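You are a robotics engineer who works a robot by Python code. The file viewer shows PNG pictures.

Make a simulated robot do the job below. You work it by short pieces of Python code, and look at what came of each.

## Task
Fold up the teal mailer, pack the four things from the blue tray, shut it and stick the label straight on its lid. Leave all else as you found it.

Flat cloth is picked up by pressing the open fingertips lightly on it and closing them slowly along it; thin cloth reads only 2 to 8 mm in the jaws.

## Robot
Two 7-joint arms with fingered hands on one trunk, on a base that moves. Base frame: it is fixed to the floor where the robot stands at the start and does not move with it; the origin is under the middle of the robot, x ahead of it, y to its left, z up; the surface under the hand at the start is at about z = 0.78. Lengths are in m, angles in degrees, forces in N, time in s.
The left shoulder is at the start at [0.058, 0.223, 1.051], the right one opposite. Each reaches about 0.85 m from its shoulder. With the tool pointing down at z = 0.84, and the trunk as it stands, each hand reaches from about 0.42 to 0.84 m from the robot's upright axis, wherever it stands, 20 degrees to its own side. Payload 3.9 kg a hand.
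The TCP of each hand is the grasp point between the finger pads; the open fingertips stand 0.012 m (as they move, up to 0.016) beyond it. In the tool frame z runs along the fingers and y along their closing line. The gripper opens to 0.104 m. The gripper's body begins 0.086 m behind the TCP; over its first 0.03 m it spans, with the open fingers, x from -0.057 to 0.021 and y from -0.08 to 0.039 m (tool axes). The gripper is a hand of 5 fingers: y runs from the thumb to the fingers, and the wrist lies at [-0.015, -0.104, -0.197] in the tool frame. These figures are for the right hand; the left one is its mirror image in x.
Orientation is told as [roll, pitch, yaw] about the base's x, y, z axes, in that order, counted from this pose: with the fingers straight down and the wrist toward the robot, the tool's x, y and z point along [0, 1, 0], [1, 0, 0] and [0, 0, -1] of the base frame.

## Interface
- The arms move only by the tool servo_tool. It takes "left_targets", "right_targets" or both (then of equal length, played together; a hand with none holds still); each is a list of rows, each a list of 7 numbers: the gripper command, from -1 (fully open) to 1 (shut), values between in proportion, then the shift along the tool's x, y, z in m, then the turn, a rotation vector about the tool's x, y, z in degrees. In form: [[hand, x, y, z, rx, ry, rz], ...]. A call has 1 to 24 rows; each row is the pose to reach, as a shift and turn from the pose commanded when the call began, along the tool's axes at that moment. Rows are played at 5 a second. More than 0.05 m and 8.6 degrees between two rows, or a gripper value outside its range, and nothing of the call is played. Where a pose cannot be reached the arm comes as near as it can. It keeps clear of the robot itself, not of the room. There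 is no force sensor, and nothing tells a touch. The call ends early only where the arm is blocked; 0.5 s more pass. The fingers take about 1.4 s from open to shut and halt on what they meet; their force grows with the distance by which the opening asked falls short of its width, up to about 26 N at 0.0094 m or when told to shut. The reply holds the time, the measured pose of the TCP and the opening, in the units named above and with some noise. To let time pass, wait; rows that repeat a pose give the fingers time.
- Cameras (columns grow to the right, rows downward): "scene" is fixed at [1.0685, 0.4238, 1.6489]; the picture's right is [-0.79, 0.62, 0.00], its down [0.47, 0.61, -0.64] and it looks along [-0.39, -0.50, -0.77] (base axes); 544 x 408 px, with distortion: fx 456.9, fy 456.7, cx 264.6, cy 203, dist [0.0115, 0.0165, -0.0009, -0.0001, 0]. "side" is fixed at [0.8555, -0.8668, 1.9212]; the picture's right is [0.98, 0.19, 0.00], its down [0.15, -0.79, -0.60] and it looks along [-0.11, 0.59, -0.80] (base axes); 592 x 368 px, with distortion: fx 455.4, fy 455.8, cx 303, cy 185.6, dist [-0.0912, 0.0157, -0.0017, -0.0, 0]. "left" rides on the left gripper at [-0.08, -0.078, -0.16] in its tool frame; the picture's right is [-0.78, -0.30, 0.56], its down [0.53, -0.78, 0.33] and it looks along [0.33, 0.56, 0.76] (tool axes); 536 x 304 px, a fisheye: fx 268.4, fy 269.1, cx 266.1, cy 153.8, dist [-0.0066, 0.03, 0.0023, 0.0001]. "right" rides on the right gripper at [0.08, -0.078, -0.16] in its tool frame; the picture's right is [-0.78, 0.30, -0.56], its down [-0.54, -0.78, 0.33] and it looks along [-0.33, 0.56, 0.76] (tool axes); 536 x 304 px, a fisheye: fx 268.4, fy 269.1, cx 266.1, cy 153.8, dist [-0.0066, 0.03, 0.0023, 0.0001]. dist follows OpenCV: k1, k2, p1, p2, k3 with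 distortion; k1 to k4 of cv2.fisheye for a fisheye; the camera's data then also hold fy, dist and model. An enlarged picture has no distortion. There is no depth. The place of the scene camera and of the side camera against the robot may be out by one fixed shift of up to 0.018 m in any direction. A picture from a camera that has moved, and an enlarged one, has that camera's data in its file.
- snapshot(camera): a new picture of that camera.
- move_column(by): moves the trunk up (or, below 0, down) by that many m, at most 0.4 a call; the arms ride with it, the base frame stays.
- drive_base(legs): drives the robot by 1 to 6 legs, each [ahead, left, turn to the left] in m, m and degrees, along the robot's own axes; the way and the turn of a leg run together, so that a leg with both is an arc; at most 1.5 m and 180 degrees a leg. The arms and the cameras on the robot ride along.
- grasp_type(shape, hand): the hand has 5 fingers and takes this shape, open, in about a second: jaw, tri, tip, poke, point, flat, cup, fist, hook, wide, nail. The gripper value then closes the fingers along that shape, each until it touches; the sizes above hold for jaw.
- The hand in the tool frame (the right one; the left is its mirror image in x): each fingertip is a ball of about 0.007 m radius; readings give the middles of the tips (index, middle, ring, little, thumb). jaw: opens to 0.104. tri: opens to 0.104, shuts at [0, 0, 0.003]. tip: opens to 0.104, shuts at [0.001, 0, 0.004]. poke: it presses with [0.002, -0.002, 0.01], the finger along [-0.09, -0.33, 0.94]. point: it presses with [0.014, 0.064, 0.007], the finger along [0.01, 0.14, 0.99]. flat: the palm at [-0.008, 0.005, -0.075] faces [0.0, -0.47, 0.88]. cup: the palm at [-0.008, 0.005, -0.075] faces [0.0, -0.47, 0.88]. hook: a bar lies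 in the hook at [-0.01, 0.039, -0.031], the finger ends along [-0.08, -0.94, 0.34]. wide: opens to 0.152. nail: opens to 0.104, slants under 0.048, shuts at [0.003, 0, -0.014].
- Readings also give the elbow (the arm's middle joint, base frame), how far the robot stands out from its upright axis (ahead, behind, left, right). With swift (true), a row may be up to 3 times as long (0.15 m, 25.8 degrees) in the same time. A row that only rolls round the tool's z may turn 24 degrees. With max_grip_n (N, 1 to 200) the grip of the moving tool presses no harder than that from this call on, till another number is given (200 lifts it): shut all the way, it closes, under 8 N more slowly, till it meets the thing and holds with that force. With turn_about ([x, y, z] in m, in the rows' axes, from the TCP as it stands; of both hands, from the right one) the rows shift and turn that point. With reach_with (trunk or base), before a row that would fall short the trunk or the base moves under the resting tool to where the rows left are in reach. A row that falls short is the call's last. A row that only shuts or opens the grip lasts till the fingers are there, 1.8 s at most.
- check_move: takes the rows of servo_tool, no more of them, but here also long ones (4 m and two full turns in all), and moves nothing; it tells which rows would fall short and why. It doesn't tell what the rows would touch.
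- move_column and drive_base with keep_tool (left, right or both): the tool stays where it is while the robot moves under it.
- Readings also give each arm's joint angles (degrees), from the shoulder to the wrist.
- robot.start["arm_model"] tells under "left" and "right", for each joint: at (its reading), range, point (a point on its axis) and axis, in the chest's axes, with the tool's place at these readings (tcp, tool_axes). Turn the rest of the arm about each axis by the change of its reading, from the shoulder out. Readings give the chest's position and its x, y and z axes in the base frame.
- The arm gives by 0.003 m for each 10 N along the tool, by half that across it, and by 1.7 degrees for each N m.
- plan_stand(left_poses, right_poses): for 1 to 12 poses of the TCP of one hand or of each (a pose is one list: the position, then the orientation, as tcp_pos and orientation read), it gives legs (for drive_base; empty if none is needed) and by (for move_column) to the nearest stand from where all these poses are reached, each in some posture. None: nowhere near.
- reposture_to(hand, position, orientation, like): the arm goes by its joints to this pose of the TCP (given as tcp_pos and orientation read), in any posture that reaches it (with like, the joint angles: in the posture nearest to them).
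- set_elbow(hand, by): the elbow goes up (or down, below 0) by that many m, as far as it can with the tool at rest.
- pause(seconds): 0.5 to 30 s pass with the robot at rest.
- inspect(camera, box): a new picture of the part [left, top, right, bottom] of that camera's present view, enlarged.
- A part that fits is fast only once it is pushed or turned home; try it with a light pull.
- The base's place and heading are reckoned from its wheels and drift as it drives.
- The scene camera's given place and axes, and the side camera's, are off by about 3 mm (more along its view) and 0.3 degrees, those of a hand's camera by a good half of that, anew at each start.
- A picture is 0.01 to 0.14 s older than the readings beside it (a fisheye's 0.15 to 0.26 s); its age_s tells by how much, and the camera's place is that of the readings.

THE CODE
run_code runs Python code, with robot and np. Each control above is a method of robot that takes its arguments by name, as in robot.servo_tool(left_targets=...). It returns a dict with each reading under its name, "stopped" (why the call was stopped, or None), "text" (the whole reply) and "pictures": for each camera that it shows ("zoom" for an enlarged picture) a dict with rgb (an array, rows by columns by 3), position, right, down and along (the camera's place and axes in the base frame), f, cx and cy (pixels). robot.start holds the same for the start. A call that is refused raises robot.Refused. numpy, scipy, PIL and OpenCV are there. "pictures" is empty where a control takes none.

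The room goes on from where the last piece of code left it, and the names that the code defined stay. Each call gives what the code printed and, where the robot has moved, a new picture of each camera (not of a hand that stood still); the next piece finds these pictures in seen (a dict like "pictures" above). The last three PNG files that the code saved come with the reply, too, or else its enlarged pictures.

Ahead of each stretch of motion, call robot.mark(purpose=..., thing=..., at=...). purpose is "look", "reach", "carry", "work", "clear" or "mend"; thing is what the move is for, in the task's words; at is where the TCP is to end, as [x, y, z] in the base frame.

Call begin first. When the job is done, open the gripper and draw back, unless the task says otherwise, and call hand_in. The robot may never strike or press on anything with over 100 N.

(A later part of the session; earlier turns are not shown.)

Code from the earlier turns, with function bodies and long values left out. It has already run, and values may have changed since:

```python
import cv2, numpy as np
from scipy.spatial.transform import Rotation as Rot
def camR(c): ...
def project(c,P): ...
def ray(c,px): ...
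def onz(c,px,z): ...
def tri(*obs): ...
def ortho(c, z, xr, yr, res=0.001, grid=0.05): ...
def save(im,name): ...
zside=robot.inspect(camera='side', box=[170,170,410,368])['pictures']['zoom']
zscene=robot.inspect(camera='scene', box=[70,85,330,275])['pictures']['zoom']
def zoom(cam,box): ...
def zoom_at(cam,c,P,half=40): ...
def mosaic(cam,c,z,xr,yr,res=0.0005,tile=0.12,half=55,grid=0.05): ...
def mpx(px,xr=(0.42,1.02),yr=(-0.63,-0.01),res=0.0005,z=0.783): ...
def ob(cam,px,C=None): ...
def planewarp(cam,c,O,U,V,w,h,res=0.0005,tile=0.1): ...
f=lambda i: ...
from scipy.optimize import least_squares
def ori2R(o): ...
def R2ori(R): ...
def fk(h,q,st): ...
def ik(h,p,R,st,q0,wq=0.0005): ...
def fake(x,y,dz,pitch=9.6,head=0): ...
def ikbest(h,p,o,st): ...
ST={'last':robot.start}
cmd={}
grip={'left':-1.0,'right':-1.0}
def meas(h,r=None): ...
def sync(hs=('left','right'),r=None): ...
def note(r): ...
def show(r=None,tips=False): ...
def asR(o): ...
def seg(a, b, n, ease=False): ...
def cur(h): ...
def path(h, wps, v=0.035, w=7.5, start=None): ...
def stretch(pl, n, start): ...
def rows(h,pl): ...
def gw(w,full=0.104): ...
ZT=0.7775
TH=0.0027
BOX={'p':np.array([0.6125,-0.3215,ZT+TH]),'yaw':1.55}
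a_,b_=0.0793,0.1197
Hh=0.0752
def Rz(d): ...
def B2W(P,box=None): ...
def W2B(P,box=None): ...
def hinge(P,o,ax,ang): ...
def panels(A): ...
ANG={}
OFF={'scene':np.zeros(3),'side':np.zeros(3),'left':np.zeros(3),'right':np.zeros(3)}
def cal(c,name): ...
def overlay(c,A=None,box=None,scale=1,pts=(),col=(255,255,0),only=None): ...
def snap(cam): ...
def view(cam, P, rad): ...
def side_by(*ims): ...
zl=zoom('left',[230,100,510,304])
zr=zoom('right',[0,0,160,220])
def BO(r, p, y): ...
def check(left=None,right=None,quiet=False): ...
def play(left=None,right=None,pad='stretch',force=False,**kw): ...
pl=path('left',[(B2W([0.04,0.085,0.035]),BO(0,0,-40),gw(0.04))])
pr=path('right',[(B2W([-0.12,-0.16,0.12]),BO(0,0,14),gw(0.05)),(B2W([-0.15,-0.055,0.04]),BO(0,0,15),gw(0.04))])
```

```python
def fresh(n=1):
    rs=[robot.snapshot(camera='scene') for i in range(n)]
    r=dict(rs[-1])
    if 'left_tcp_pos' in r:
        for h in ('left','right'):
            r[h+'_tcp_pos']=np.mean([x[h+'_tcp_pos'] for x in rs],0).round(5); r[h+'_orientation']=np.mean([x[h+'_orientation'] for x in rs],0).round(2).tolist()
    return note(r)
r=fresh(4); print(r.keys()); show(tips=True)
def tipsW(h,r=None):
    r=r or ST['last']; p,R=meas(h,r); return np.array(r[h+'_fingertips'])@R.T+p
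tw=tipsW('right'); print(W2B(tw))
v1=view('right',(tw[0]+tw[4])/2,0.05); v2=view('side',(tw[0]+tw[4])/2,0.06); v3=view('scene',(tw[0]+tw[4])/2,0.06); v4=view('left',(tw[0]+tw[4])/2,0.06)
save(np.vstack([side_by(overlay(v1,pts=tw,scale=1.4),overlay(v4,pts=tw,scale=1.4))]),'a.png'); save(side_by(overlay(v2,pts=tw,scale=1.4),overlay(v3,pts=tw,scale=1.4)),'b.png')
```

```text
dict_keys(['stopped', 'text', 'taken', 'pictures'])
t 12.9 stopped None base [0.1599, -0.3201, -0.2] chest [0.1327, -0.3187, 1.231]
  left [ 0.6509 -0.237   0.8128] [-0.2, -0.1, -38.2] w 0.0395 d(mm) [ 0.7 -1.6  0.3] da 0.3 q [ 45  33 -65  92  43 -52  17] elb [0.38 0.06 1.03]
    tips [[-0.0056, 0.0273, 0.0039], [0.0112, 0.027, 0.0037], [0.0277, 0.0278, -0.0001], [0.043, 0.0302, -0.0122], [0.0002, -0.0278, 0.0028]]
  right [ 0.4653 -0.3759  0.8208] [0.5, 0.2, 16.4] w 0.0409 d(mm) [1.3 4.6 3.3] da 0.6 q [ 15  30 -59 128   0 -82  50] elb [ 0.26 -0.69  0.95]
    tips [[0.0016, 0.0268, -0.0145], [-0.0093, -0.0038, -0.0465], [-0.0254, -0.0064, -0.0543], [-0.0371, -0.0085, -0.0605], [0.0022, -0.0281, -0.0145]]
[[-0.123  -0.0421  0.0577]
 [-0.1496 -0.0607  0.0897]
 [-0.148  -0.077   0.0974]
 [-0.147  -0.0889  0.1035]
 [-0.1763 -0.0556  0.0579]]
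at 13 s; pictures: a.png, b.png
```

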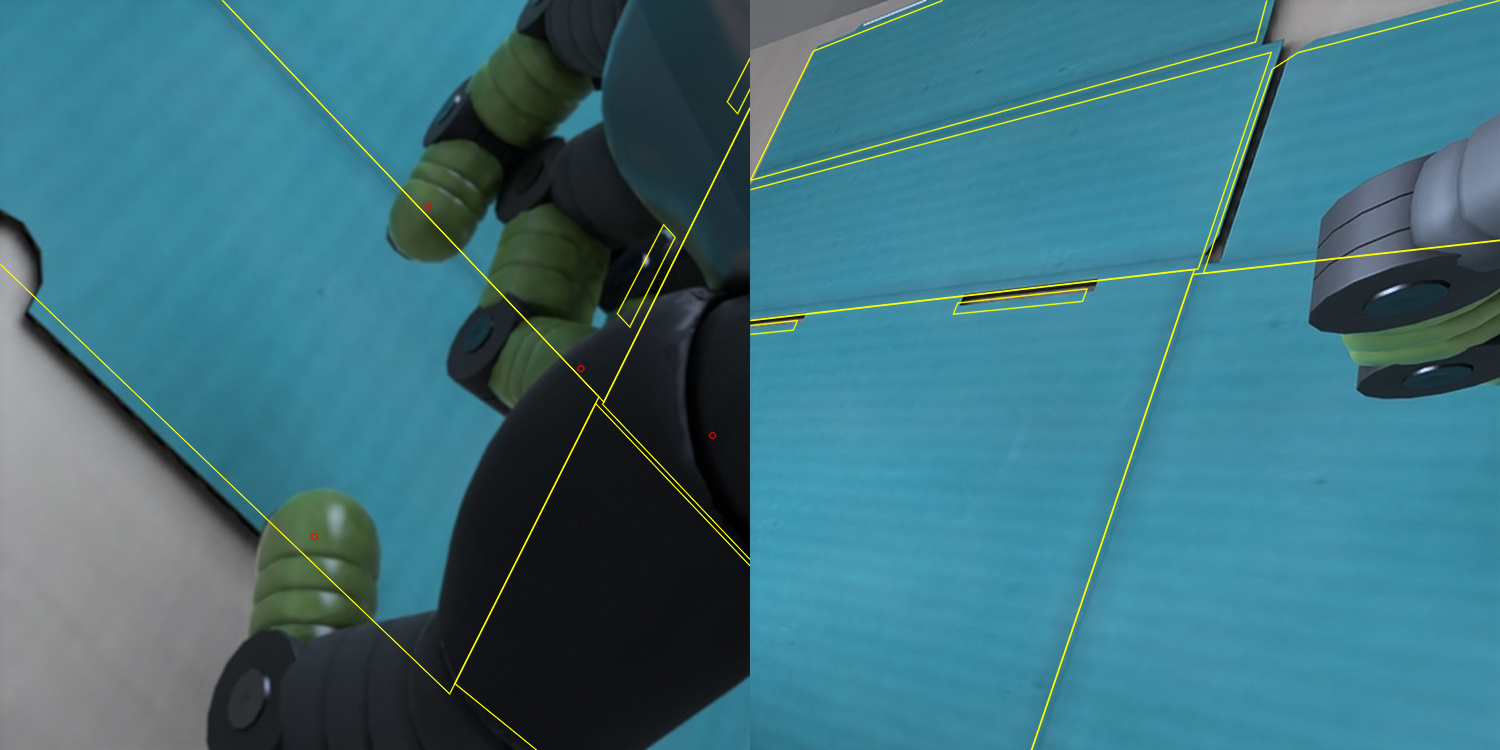

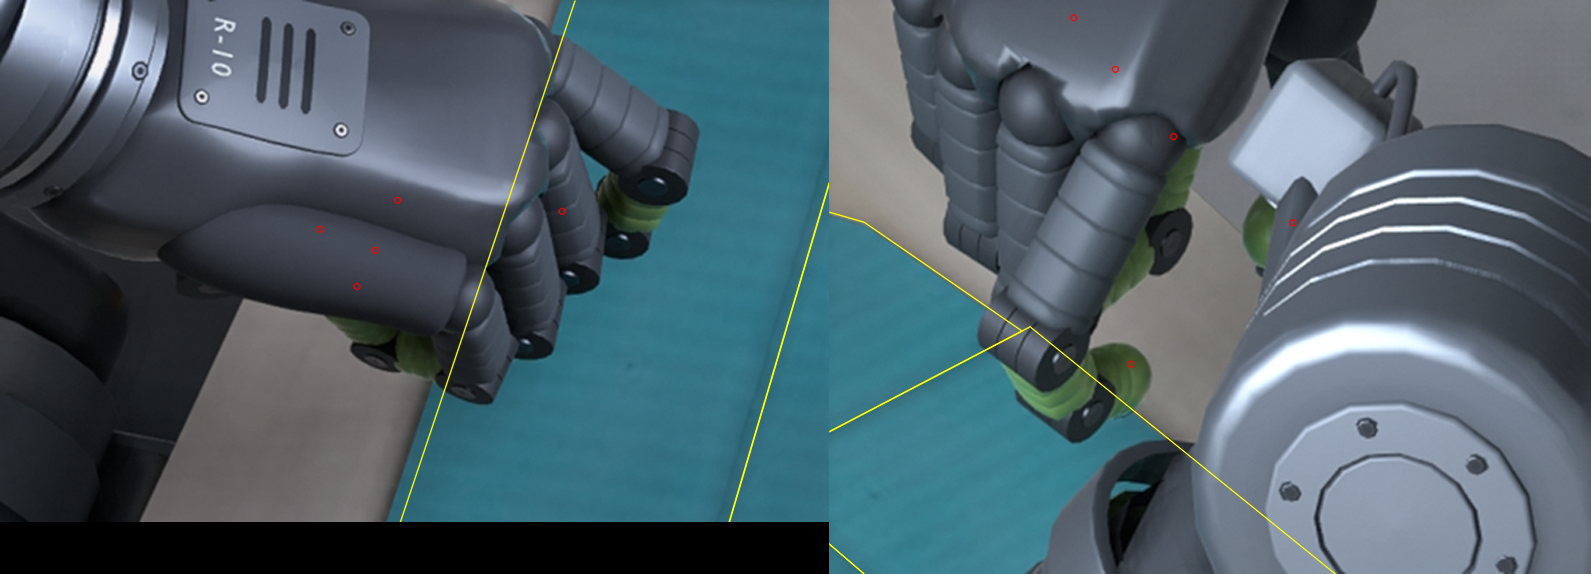

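```python
def fresh():
    return note(robot.pause(seconds=0.5))
fresh(); show(tips=True)
CL=snap('left'); CR=snap('right')
a=mosaic('left',CL,0.780,(0.44,0.80),(-0.55,-0.12),res=0.0005,tile=0.06); b=mosaic('right',CR,0.780,(0.44,0.80),(-0.55,-0.12),res=0.0005,tile=0.06)
def draw_ortho(im,xr,yr,res,A=None):
    for k,P in panels(ANG if A is None else A).items():
        Q=B2W(P); uv=np.stack([(yr[1]-Q[:,1])/res,(xr[1]-Q[:,0])/res],1); cv2.polylines(im,[(uv*16).astype(np.int32)],True,(255,255,0),1,cv2.LINE_AA,4)
    return im
save(side_by(draw_ortho(a,(0.44,0.80),(-0.55,-0.12),0.0005),draw_ortho(b,(0.44,0.80),(-0.55,-0.12),0.0005)),'a.png')
```

```text
t 13.4 stopped None base [0.1599, -0.3201, -0.2] chest [0.1327, -0.3187, 1.231]
  left [ 0.6509 -0.237   0.8128] [-0.2, -0.1, -38.2] w 0.0395 d(mm) [ 0.7 -1.6  0.3] da 0.3 q [ 45  33 -65  92  43 -52  17] elb [0.38 0.06 1.03]
    tips [[-0.0056, 0.0273, 0.0039], [0.0112, 0.027, 0.0037], [0.0277, 0.0278, -0.0001], [0.043, 0.0302, -0.0122], [0.0002, -0.0278, 0.0028]]
  right [ 0.4653 -0.3759  0.8209] [0.5, 0.2, 16.4] w 0.0409 d(mm) [1.3 4.6 3.4] da 0.6 q [ 15  30 -59 128   0 -82  50] elb [ 0.26 -0.69  0.95]
    tips [[0.0016, 0.0268, -0.0145], [-0.0093, -0.0038, -0.0465], [-0.0254, -0.0064, -0.0543], [-0.0371, -0.0085, -0.0605], [0.0022, -0.0281, -0.0145]]
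at 13 s; pictures: scene, side, a.png
```

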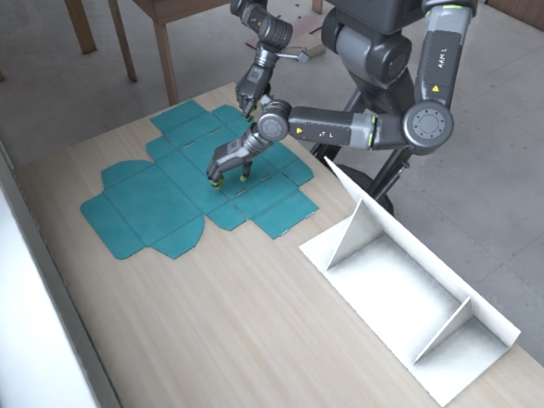

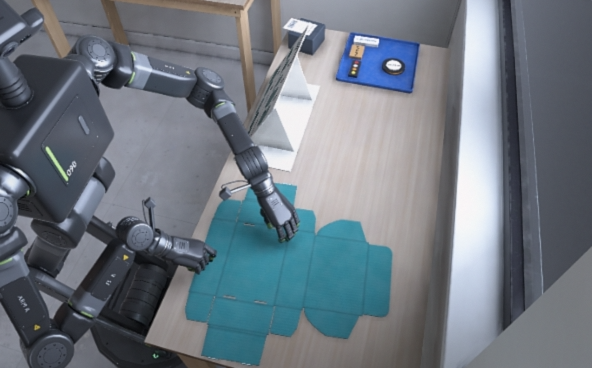

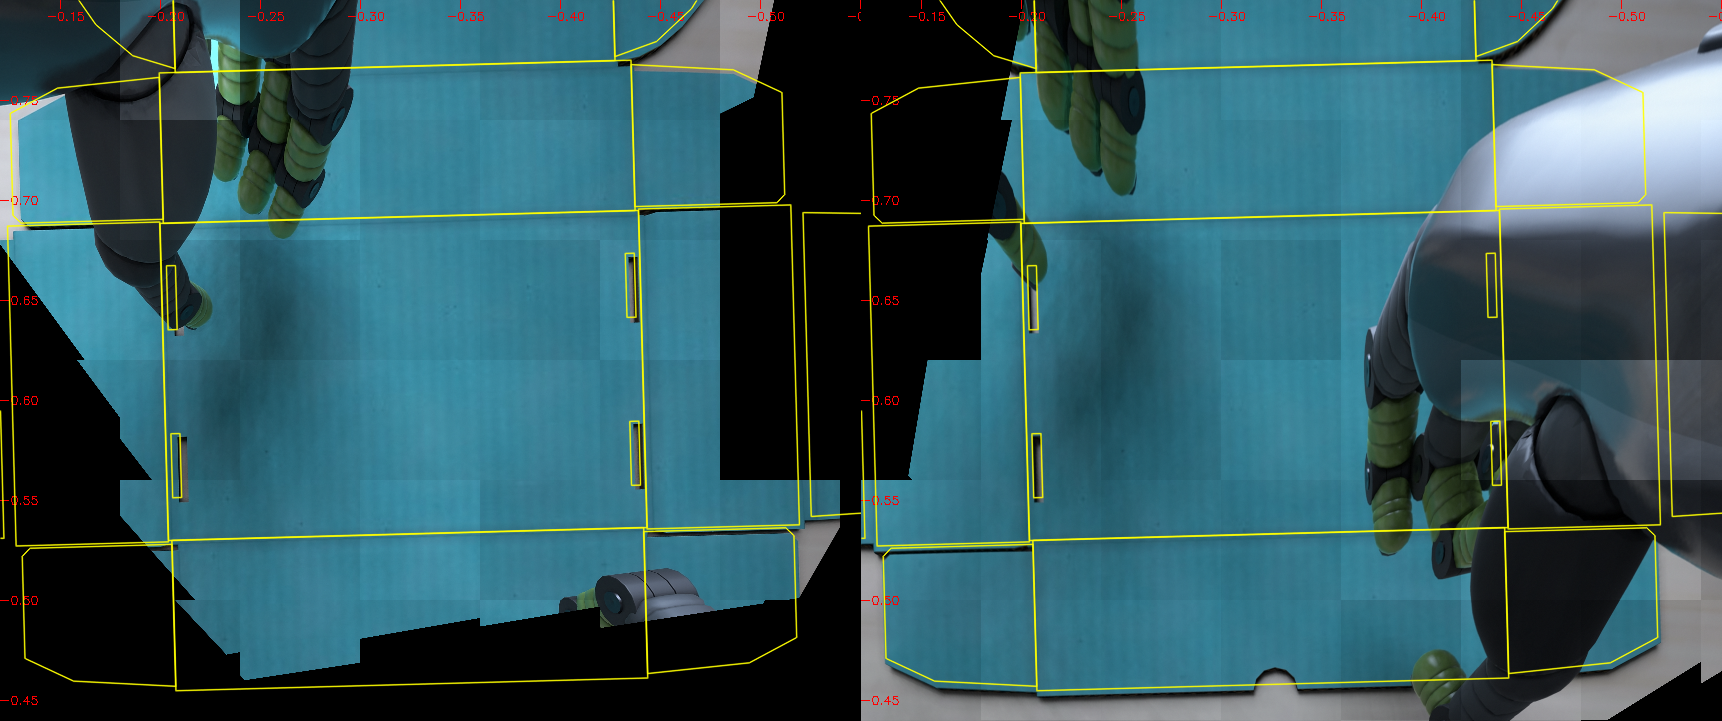

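```python
BOX['p']=np.array([0.611,-0.323,0.780]); sync()
p,R=meas('right')
def ontool(c,px,xt,h='right'):
    p,R=meas(h); o,v=ray(c,px); o=R.T@(o-p); v=R.T@v; return o+v*(xt-o[0])/v[0]
s=1.4
for nm,px,xt in [('thumb ball',(319,545),0.002),('thumb tip end',(325,489),0.002),('thumb IP cap',(247,698),0.011),('index ball',(432,215),0.0016),('index tip end',(415,258),0.0016),('index DIP cap',(449,112),0.009),('index nail',(391,243),0.004)]:
    print(nm,ontool(v1,(px[0]/s,px[1]/s),xt))
tw=tipsW('right')
save(side_by(view('right',tw[4],0.022)['rgb'],view('right',tw[0],0.022)['rgb'],view('left',tipsW('left')[4],0.022)['rgb']),'a.png')
```

```text
thumb ball [ 0.002  -0.0294 -0.0162]
thumb tip end [ 0.002  -0.0211 -0.0128]
thumb IP cap [ 0.011  -0.0525 -0.0281]
index ball [ 0.0016  0.0243 -0.0167]
index tip end [ 0.0016  0.0165 -0.0158]
index DIP cap [ 0.009   0.0358 -0.0252]
index nail [ 0.004   0.0193 -0.0113]
at 13 s; pictures: a.png
```

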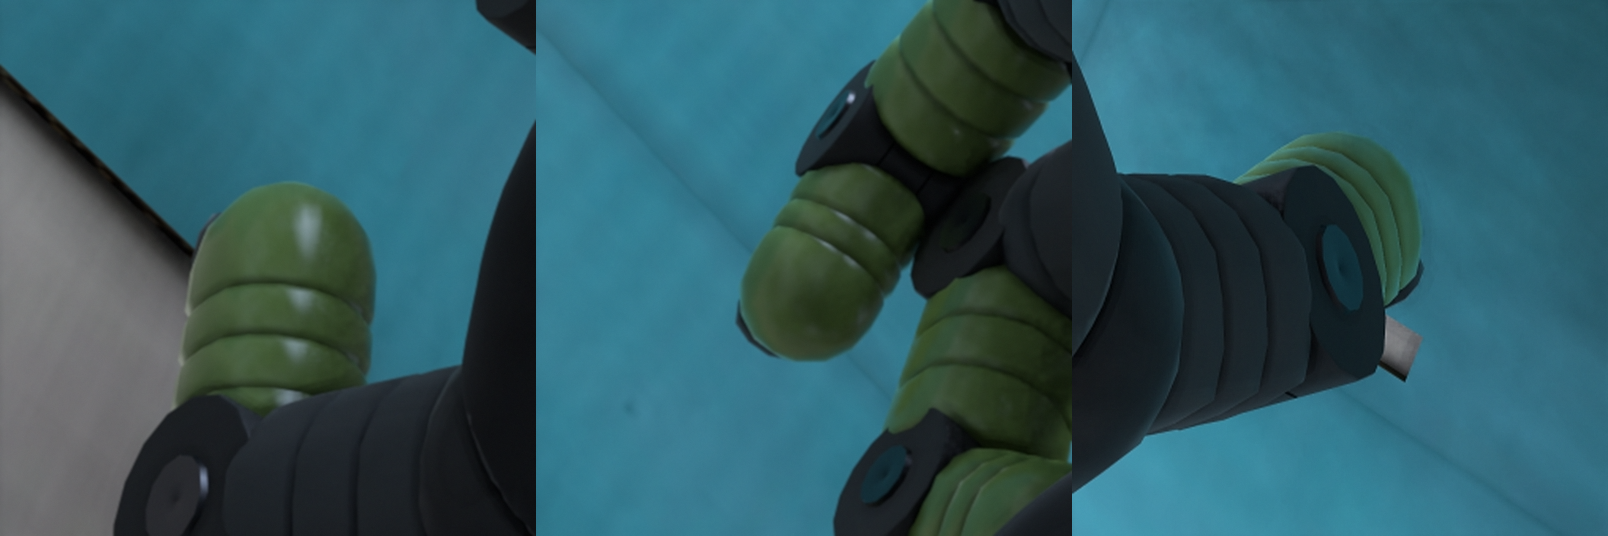

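```python
THUMB=np.array([0.0022,-0.0281,-0.0145]); INDEX=np.array([0.0016,0.0268,-0.0145])
def at(Pb,R,tp): return B2W(Pb)-R@np.asarray(tp)
def RB(yaw,tilt=0,side=0):
    # yaw in box axes; tilt>0 leans the tool's z toward its +y (the wrist goes down); side leans z toward its +x
    return BO(0,0,yaw)@Rot.from_euler('x',-tilt,degrees=True).as_matrix()@Rot.from_euler('y',side,degrees=True).as_matrix()
Rf=RB(10,7); print(Rf[:,2], (Rf@(INDEX-THUMB)))
pl=path('left',[(B2W([0.04,0.085,0.02]),BO(0,0,-40),None),(B2W([0.04,0.085,0.0105]),None,None,0.005)])
pr=path('right',[(at([-0.170,-0.055,0.022],Rf,THUMB),Rf,None,0.02),(at([-0.170,-0.055,0.008],Rf,THUMB),Rf,None,0.007)])
robot.mark(purpose='reach',thing='front wall of the teal mailer',at=list(pr[-1][0]))
play(pl,pr); show(tips=True); print(W2B(tipsW('left'))); print(W2B(tipsW('right'))[[0,4]])
```

```text
[ 0.1194  0.0244 -0.9925] [0.0535 0.0103 0.0067]
t 14.7 stopped None base [0.1599, -0.3201, -0.2] chest [0.1298, -0.3201, 1.2321]
  left [ 0.6479 -0.2376  0.7951] [-0.1, -0.3, -38.9] w 0.0406 d(mm) [-0.8 -0.7  7.3] da 0.6 q [ 43  32 -66  90  42 -49  16] elb [0.38 0.06 1.03]
    tips [[-0.0055, 0.0264, 0.0041], [0.0112, 0.027, 0.0037], [0.0277, 0.0278, -0.0001], [0.043, 0.0302, -0.0122], [0.0002, -0.0278, 0.0028]]
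  right [ 0.4692 -0.3794  0.7767] [-0.2, -7.0, 11.8] w 0.0409 d(mm) [-2.8 -0.6  2.4] da 0.3 q [  9  31 -62 121 -15 -71  59] elb [ 0.22 -0.7   0.95]
    tips [[0.0016, 0.0268, -0.0145], [-0.0093, -0.0038, -0.0465], [-0.0254, -0.0064, -0.0543], [-0.0371, -0.0085, -0.0605], [0.001, -0.0274, -0.0157]]
[[0.0557 0.063  0.0138]
 [0.067  0.0754 0.0142]
 [0.0783 0.0874 0.018 ]
 [0.09   0.0976 0.0301]
 [0.0182 0.1025 0.0149]]
[[-0.1191 -0.0465  0.0171]
 [-0.1721 -0.0567  0.0116]]
at 15 s; pictures: scene, right, left, side
```

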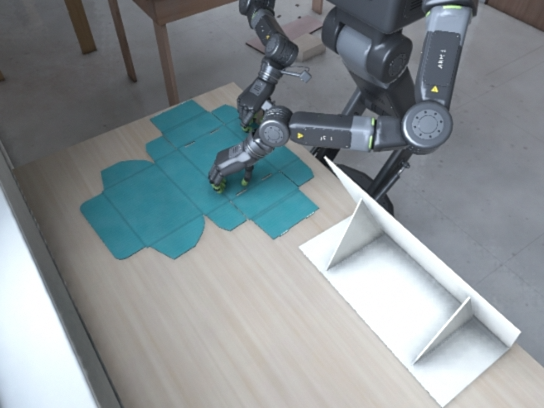

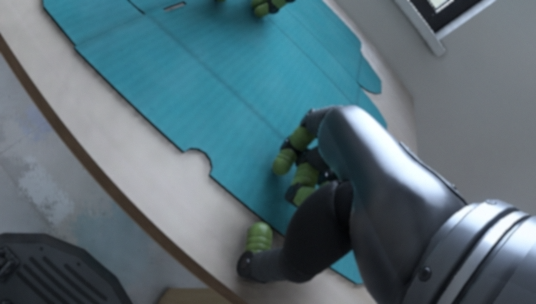

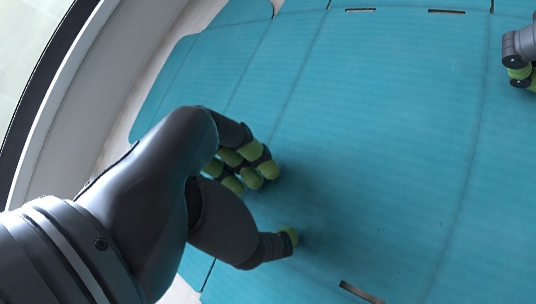

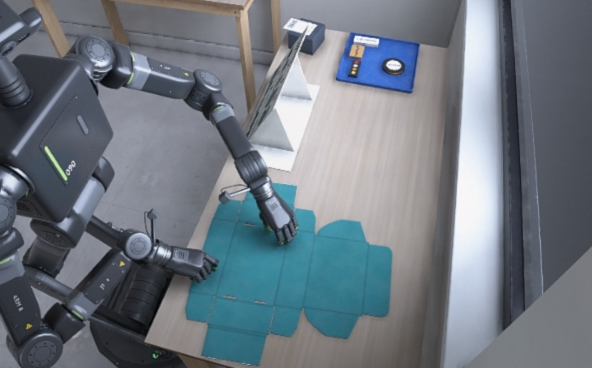

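```python
ZT=0.7793; BOX['p'][2]=ZT+TH
robot.mark(purpose='work',thing='front wall of the teal mailer',at=list(at([-0.153,-0.055,0.008],Rf,THUMB)))
pl=path('left',[(cmd['left'][0]+[0,0,0.003],None,None)])
pr=path('right',[(at([-0.153,-0.055,0.008],Rf,THUMB),Rf,None,0.005)])
play(pl,pr); show(tips=True); print(W2B(tipsW('left'))); print(W2B(tipsW('right'))[[0,4]])
tw=tipsW('right')
save(side_by(view('right',tw[4],0.03)['rgb'],view('scene',tw[4],0.06)['rgb'],view('side',tw[4],0.1)['rgb']),'a.png')
```

```text
t 16.1 stopped None base [0.1599, -0.3201, -0.2] chest [0.1312, -0.3202, 1.2315]
  left [ 0.6479 -0.2368  0.796 ] [-0.2, -0.1, -38.8] w 0.0386 d(mm) [-0.8  0.1  5.2] da 0.4 q [ 43  33 -66  90  42 -50  16] elb [0.37 0.06 1.03]
    tips [[-0.0056, 0.0263, 0.0042], [0.0112, 0.027, 0.0037], [0.0277, 0.0278, -0.0001], [0.043, 0.0302, -0.0122], [0.0001, -0.0273, 0.003]]
  right [ 0.485  -0.3794  0.7765] [-0.2, -6.9, 11.8] w 0.0412 d(mm) [-4.  -1.1  0.2] da 0.3 q [ 11  30 -61 119 -13 -71  58] elb [ 0.23 -0.69  0.94]
    tips [[0.0016, 0.0268, -0.0145], [-0.0093, -0.0038, -0.0465], [-0.0254, -0.0064, -0.0543], [-0.0371, -0.0085, -0.0605], [0.002, -0.0285, -0.0143]]
[[0.0556 0.0639 0.0126]
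 [0.067  0.0762 0.013 ]
 [0.0783 0.0883 0.0168]
 [0.0901 0.0984 0.0288]
 [0.0185 0.1029 0.0137]]
[[-0.1033 -0.0469  0.0148]
 [-0.1574 -0.0563  0.008 ]]
at 16 s; pictures: scene, right, side, a.png
```

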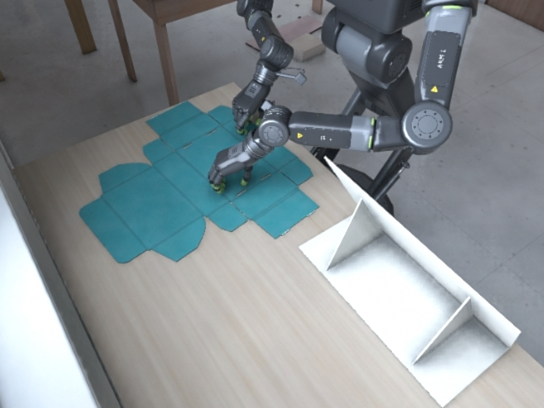

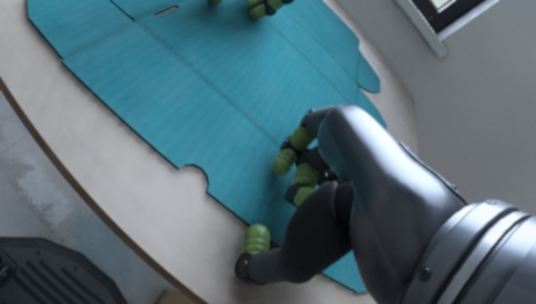

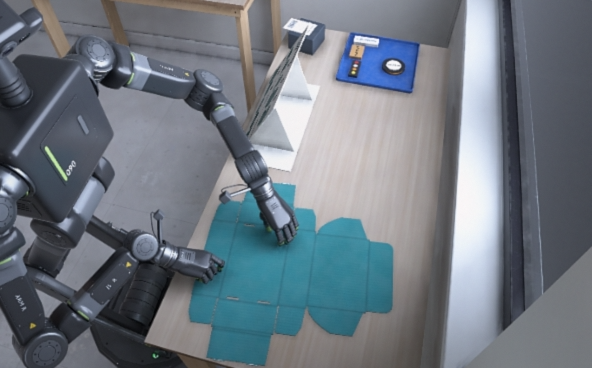

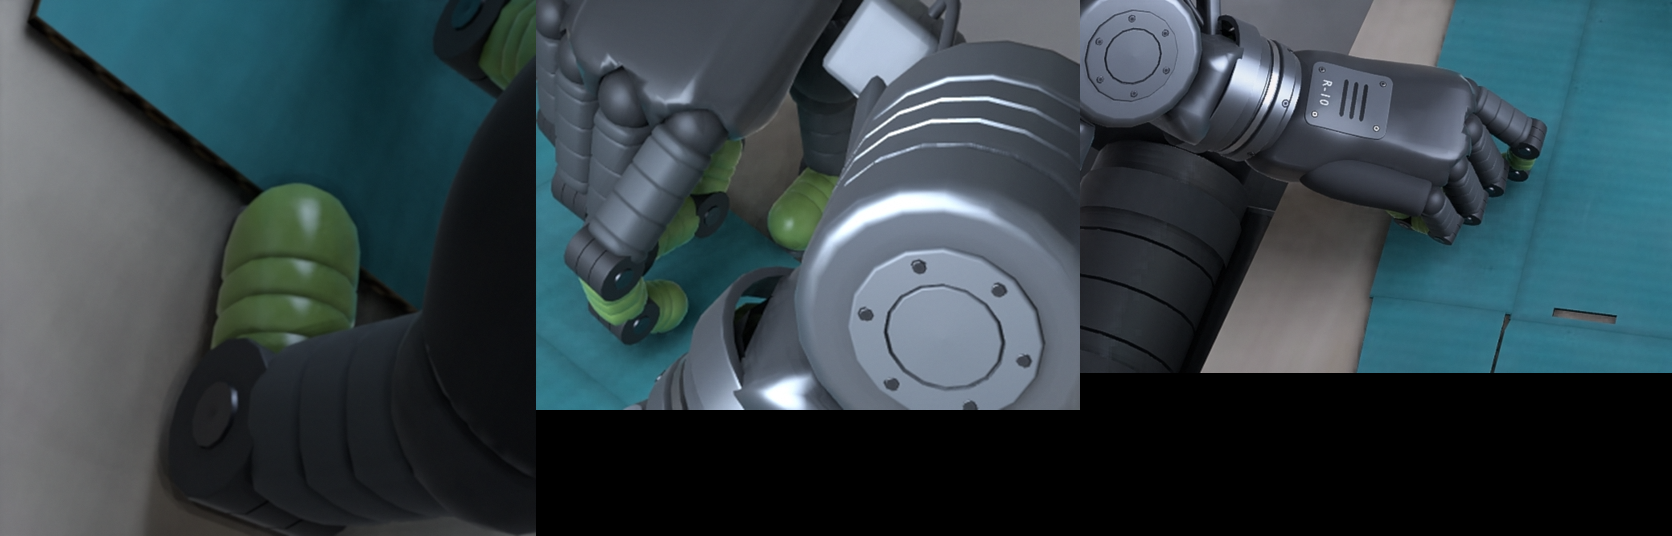

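```python
ZT=0.7775; BOX['p'][2]=ZT+TH
from scipy import ndimage as ndi
def tealmask(rgb):
    a=rgb.astype(float); return ((a[...,1]+a[...,2])/2-a[...,0])/(a.sum(2)/3+10)
def outline_pts(A,names=None):
    P=panels(A); E=[]
    idx={'F':[1],'eFL':[2,3,4],'eFR':[2,3,4],'eBL':[2,3,4],'eBR':[2,3,4],'iL':[0,2],'iR':[0,2],'wL':[2,3,4],'wR':[2,3,4],'tuck':[0,3,6]}
    for k,ii in idx.items():
        if names and k not in names: continue
        Q=P[k]
        for i in ii:
            a,b=Q[i],Q[(i+1)%len(Q)]; n=max(2,int(np.linalg.norm(b-a)/0.008))
            for t in np.linspace(0.12,0.88,n): E.append((a+(b-a)*t,(b-a)/np.linalg.norm(b-a)))
    return np.array([e[0] for e in E]),np.array([e[1] for e in E])
def edge_hits(c,Pw,Dw,rng):
    m=ndi.gaussian_filter(tealmask(c['rgb']),1.0); H,W=m.shape
    uv=project(c,Pw); t=project(c,Pw+Dw*0.002)-uv; t/=np.linalg.norm(t,axis=1)[:,None]; nn=np.stack([-t[:,1],t[:,0]],1)
    s=np.arange(-rng,rng+0.1,0.25); out=[]
    for i in range(len(uv)):
        q=uv[i]+s[:,None]*nn[i]
        if not(np.isfinite(q).all()) or q.min()<1 or q[:,0].max()>W-2 or q[:,1].max()>H-2: continue
        v=ndi.map_coordinates(m,[q[:,1],q[:,0]],order=1); g=np.abs(np.gradient(v)); k=g.argmax()
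        if v.max()-v.min()<0.3 or k in (0,len(s)-1): continue
        out.append((i,q[k],nn[i]))
    return out
def fit_pose(cams,A=None,names=None,box=None,rng=(14,6,4)):
    box=dict(box or BOX); Pb,Db=outline_pts(ANG if A is None else A,names)
    x=np.r_[box['p'][:2],box['yaw']]; mk=lambda x:{'p':np.array([x[0],x[1],box['p'][2]]),'yaw':x[2]}
    for r_ in rng:
        Hs=[edge_hits(c,B2W(Pb,mk(x)),Db@Rz(x[2]).T,r_) for c in cams]
        def f(x):
            res=[]
            for c,h in zip(cams,Hs):
                if not h: continue
                i=[a[0] for a in h]; uv=project(c,B2W(Pb[i],mk(x))); res.append(((uv-np.array([a[1] for a in h]))*np.array([a[2] for a in h])).sum(1))
            return np.concatenate(res)
        s=least_squares(f,x,loss='cauchy',f_scale=1.0,x_scale=[0.001,0.001,0.3]); x=s.x
    return mk(x),len(s.fun),np.median(np.abs(s.fun))
# calibrate the fixed cameras on the untouched blank
for nm,zc in (('scene',zscene),('side',zside)):
    b,n,e=fit_pose([cal(zc,nm)]); print(nm,b,n,e)
    OFF[nm]=OFF[nm]+(BOX['p']-b['p']); 
print(OFF)
def flatviews(): return [cal(zoom('scene',[60,75,340,285]),'scene'),cal(zoom('side',[165,165,420,368]),'side')]
fv=flatviews()
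for c in fv: print(fit_pose([c]))
b,n,e=fit_pose(fv); print(b,n,e); BOX.update(b)
print(W2B(tipsW('right'))[[0,4]])
save(side_by(*[overlay(c,scale=1.4) for c in fv]),'a.png')
```

```text
scene {'p': array([ 0.6131, -0.3213,  0.7802]), 'yaw': np.float64(1.8012153491077003)} 190 0.25240429432016875
side {'p': array([ 0.6098, -0.3242,  0.7802]), 'yaw': np.float64(1.7234613194860273)} 198 0.748272277894183
{'scene': array([-0.0031, -0.0007,  0.    ]), 'side': array([ 0.0012, -0.0103,  0.    ]), 'left': array([0., 0., 0.]), 'right': array([0., 0., 0.])}
({'p': array([ 0.6162, -0.3234,  0.7802]), 'yaw': np.float64(3.7110194018408844)}, 177, np.float64(0.26010266205687593))
({'p': array([ 0.6166, -0.323 ,  0.7802]), 'yaw': np.float64(3.5839630793514674)}, 180, np.float64(0.7282781924358592))
{'p': array([ 0.6163, -0.3232,  0.7802]), 'yaw': np.float64(3.6588769119129125)} 357 0.48714724144496596
[[-0.1102 -0.0425  0.0166]
 [-0.1646 -0.0499  0.0098]]
at 16 s; pictures: a.png
```

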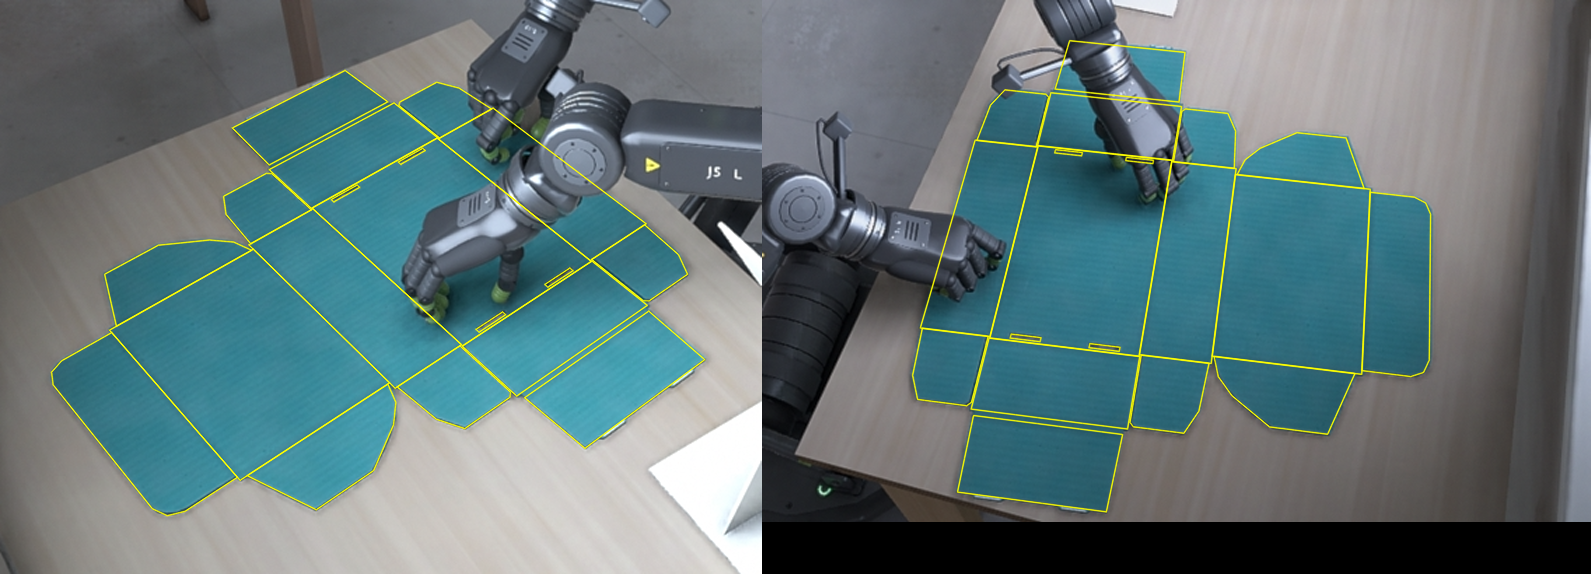

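```python
robot.mark(purpose='mend',thing='front wall of the teal mailer',at=list(at([-0.167,-0.048,0.005],Rf,THUMB)))
Rf=RB(6,5)
pr=path('right',[(at([-0.166,-0.047,0.009],Rf,THUMB),Rf,None,0.005),(at([-0.167,-0.047,0.005],Rf,THUMB),Rf,None,0.003)])
play(None,pr); show(tips=True); print(W2B(tipsW('right'))[[0,4]])
tw=tipsW('right')
save(side_by(view('right',tw[4],0.03)['rgb'],view('scene',tw[4],0.04)['rgb']),'a.png')
```

```text
t 17.4 stopped None base [0.16, -0.3201, -0.2] chest [0.1316, -0.3201, 1.2316]
  left [ 0.6478 -0.2367  0.7955] [-0.2, -0.1, -38.8] w 0.0408 d(mm) [-0.9  0.2  4.7] da 0.4 q [ 43  33 -65  90  42 -50  16] elb [0.37 0.06 1.03]
    tips [[-0.0056, 0.0263, 0.0042], [0.0112, 0.027, 0.0037], [0.0277, 0.0278, -0.0001], [0.043, 0.0302, -0.0122], [0.0001, -0.0275, 0.003]]
  right [ 0.4814 -0.38    0.775 ] [-0.2, -5.3, 9.7] w 0.0394 d(mm) [-0.4 -1.9  4.5] da 0.4 q [ 10  29 -61 119 -13 -74  58] elb [ 0.23 -0.68  0.94]
    tips [[0.0016, 0.0268, -0.0145], [-0.0093, -0.0038, -0.0465], [-0.0254, -0.0064, -0.0543], [-0.0371, -0.0085, -0.0605], [0.0014, -0.0261, -0.0157]]
[[-0.1132 -0.0437  0.0144]
 [-0.1656 -0.0495  0.0107]]
at 17 s; pictures: scene, right, side, a.png
```

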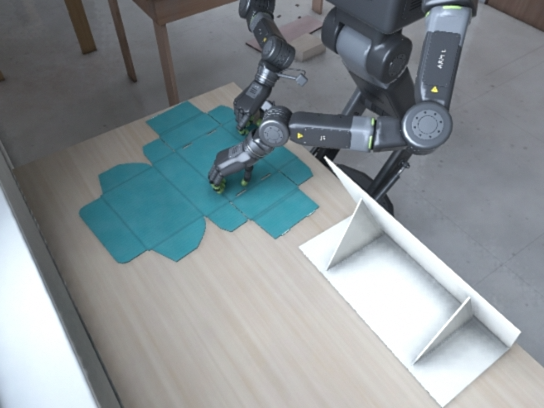

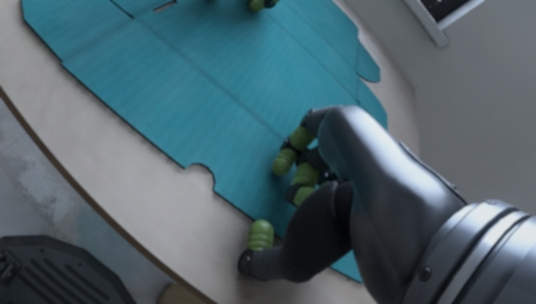

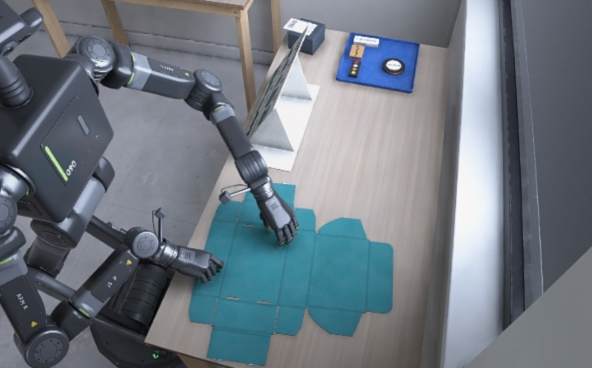

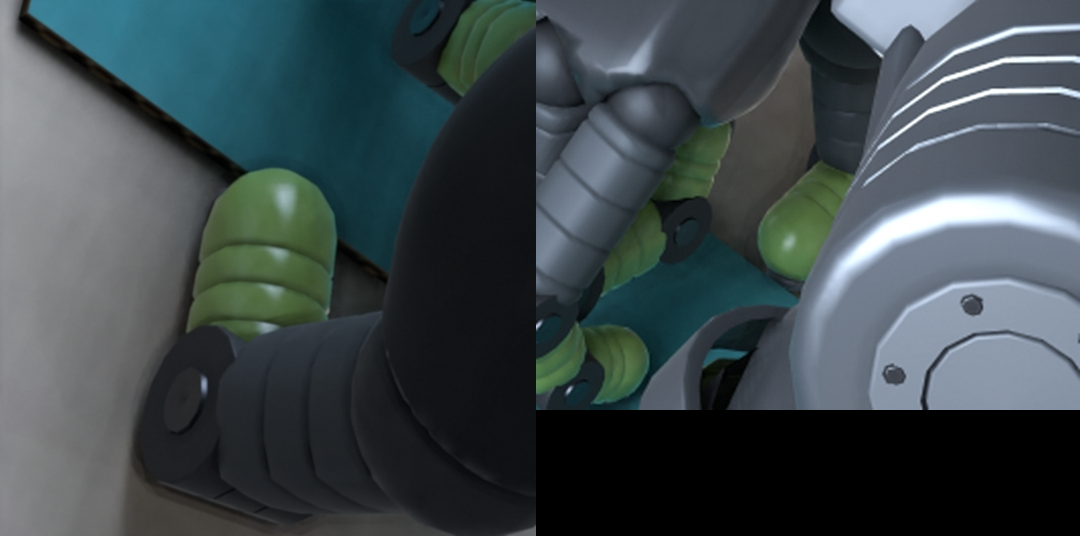

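```python
robot.mark(purpose='work',thing='front wall of the teal mailer',at=list(at([-0.159,-0.047,0.022],Rf,THUMB)))
pr=path('right',[(at([-0.1615,-0.047,0.008],Rf,THUMB),Rf,None,0.003),(at([-0.1605,-0.047,0.013],Rf,THUMB),Rf,None,0.003),(at([-0.158,-0.047,0.022],Rf,THUMB),Rf,None,0.005)])
play(None,pr); show(tips=True); print(W2B(tipsW('right'))[[0,4]])
tw=tipsW('right'); fv=flatviews()
save(side_by(view('right',tw[4],0.05)['rgb'],view('scene',tw[4],0.04)['rgb']),'a.png'); save(side_by(*[overlay(c,scale=1.4) for c in fv]),'b.png')
```

```text
t 19.9 stopped None base [0.1599, -0.3201, -0.2] chest [0.1326, -0.3199, 1.2314]
  left [ 0.6482 -0.237   0.7955] [-0.2, -0.1, -38.8] w 0.0404 d(mm) [-0.5 -0.1  4.7] da 0.4 q [ 43  33 -65  90  42 -50  16] elb [0.37 0.07 1.03]
    tips [[-0.0056, 0.0263, 0.0042], [0.0112, 0.027, 0.0037], [0.0277, 0.0278, -0.0001], [0.043, 0.0302, -0.0122], [0.0001, -0.0275, 0.003]]
  right [ 0.4891 -0.38    0.7868] [-0.2, -5.3, 9.7] w 0.0407 d(mm) [-1.7 -2.5 -0.7] da 0.4 q [ 12  29 -61 120 -11 -76  58] elb [ 0.24 -0.69  0.95]
    tips [[0.0016, 0.0268, -0.0145], [-0.0093, -0.0038, -0.0465], [-0.0254, -0.0064, -0.0543], [-0.0371, -0.0085, -0.0605], [0.0011, -0.0283, -0.0156]]
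[[-0.1055 -0.0442  0.0262]
 [-0.1601 -0.0505  0.0222]]
at 20 s; pictures: scene, right, side, a.png, b.png
```

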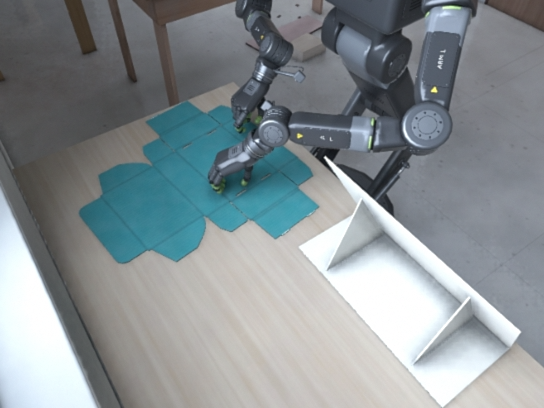

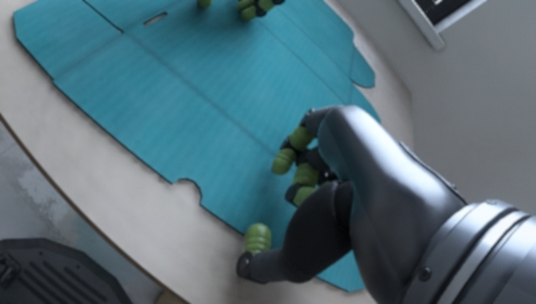

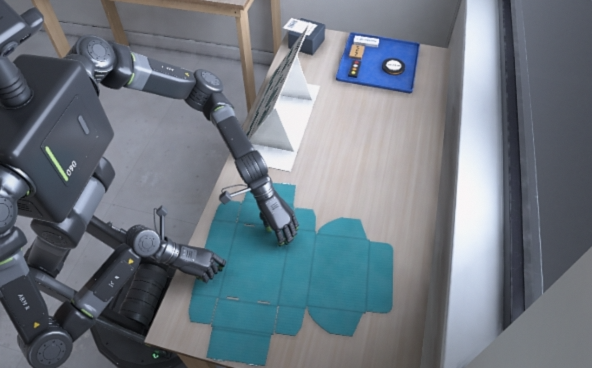

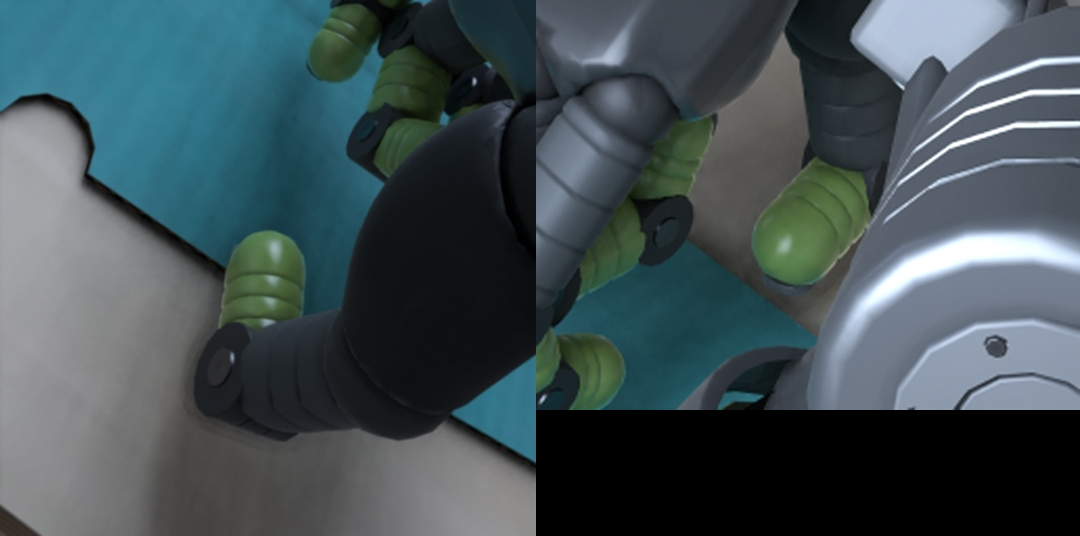

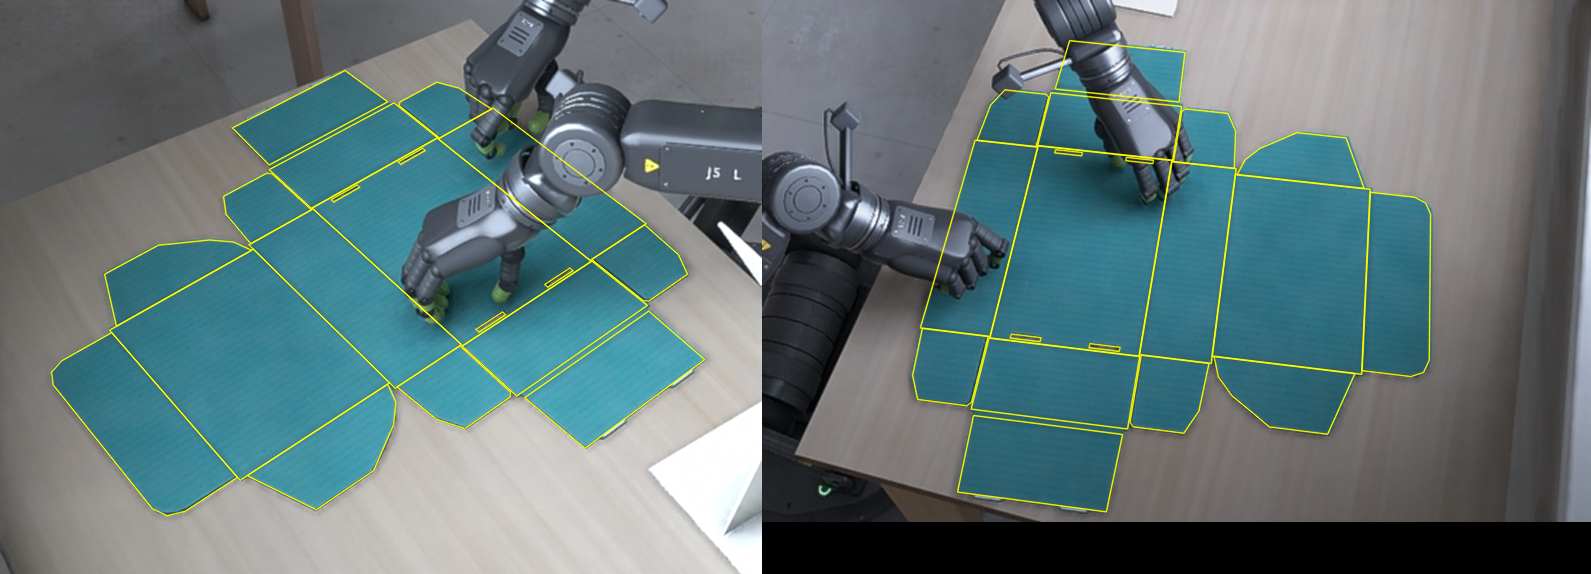

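```python
sync(['right'])
CR=snap('right')
zr=zoom('right',[0,20,300,304])
b,n,e=fit_pose([zr],names=['F','eFL','eFR'],rng=(12,6,4)); print(b,n,e, W2B(tipsW('right'),b)[[0,4]])
v=view('right',tw[4],0.03)
zs=view('scene',tw[4],0.025)
save(side_by(overlay(zr,scale=1.5),overlay(v,pts=tw,scale=1.5)),'a.png'); save(overlay(zs,pts=tw,scale=2),'b.png')
```

```text
{'p': array([ 0.6138, -0.322 ,  0.7802]), 'yaw': np.float64(3.6928890208738854)} 28 0.23438728430965983 [[-0.1031 -0.0456  0.0262]
 [-0.1577 -0.0518  0.0222]]
at 20 s; pictures: a.png, b.png
```

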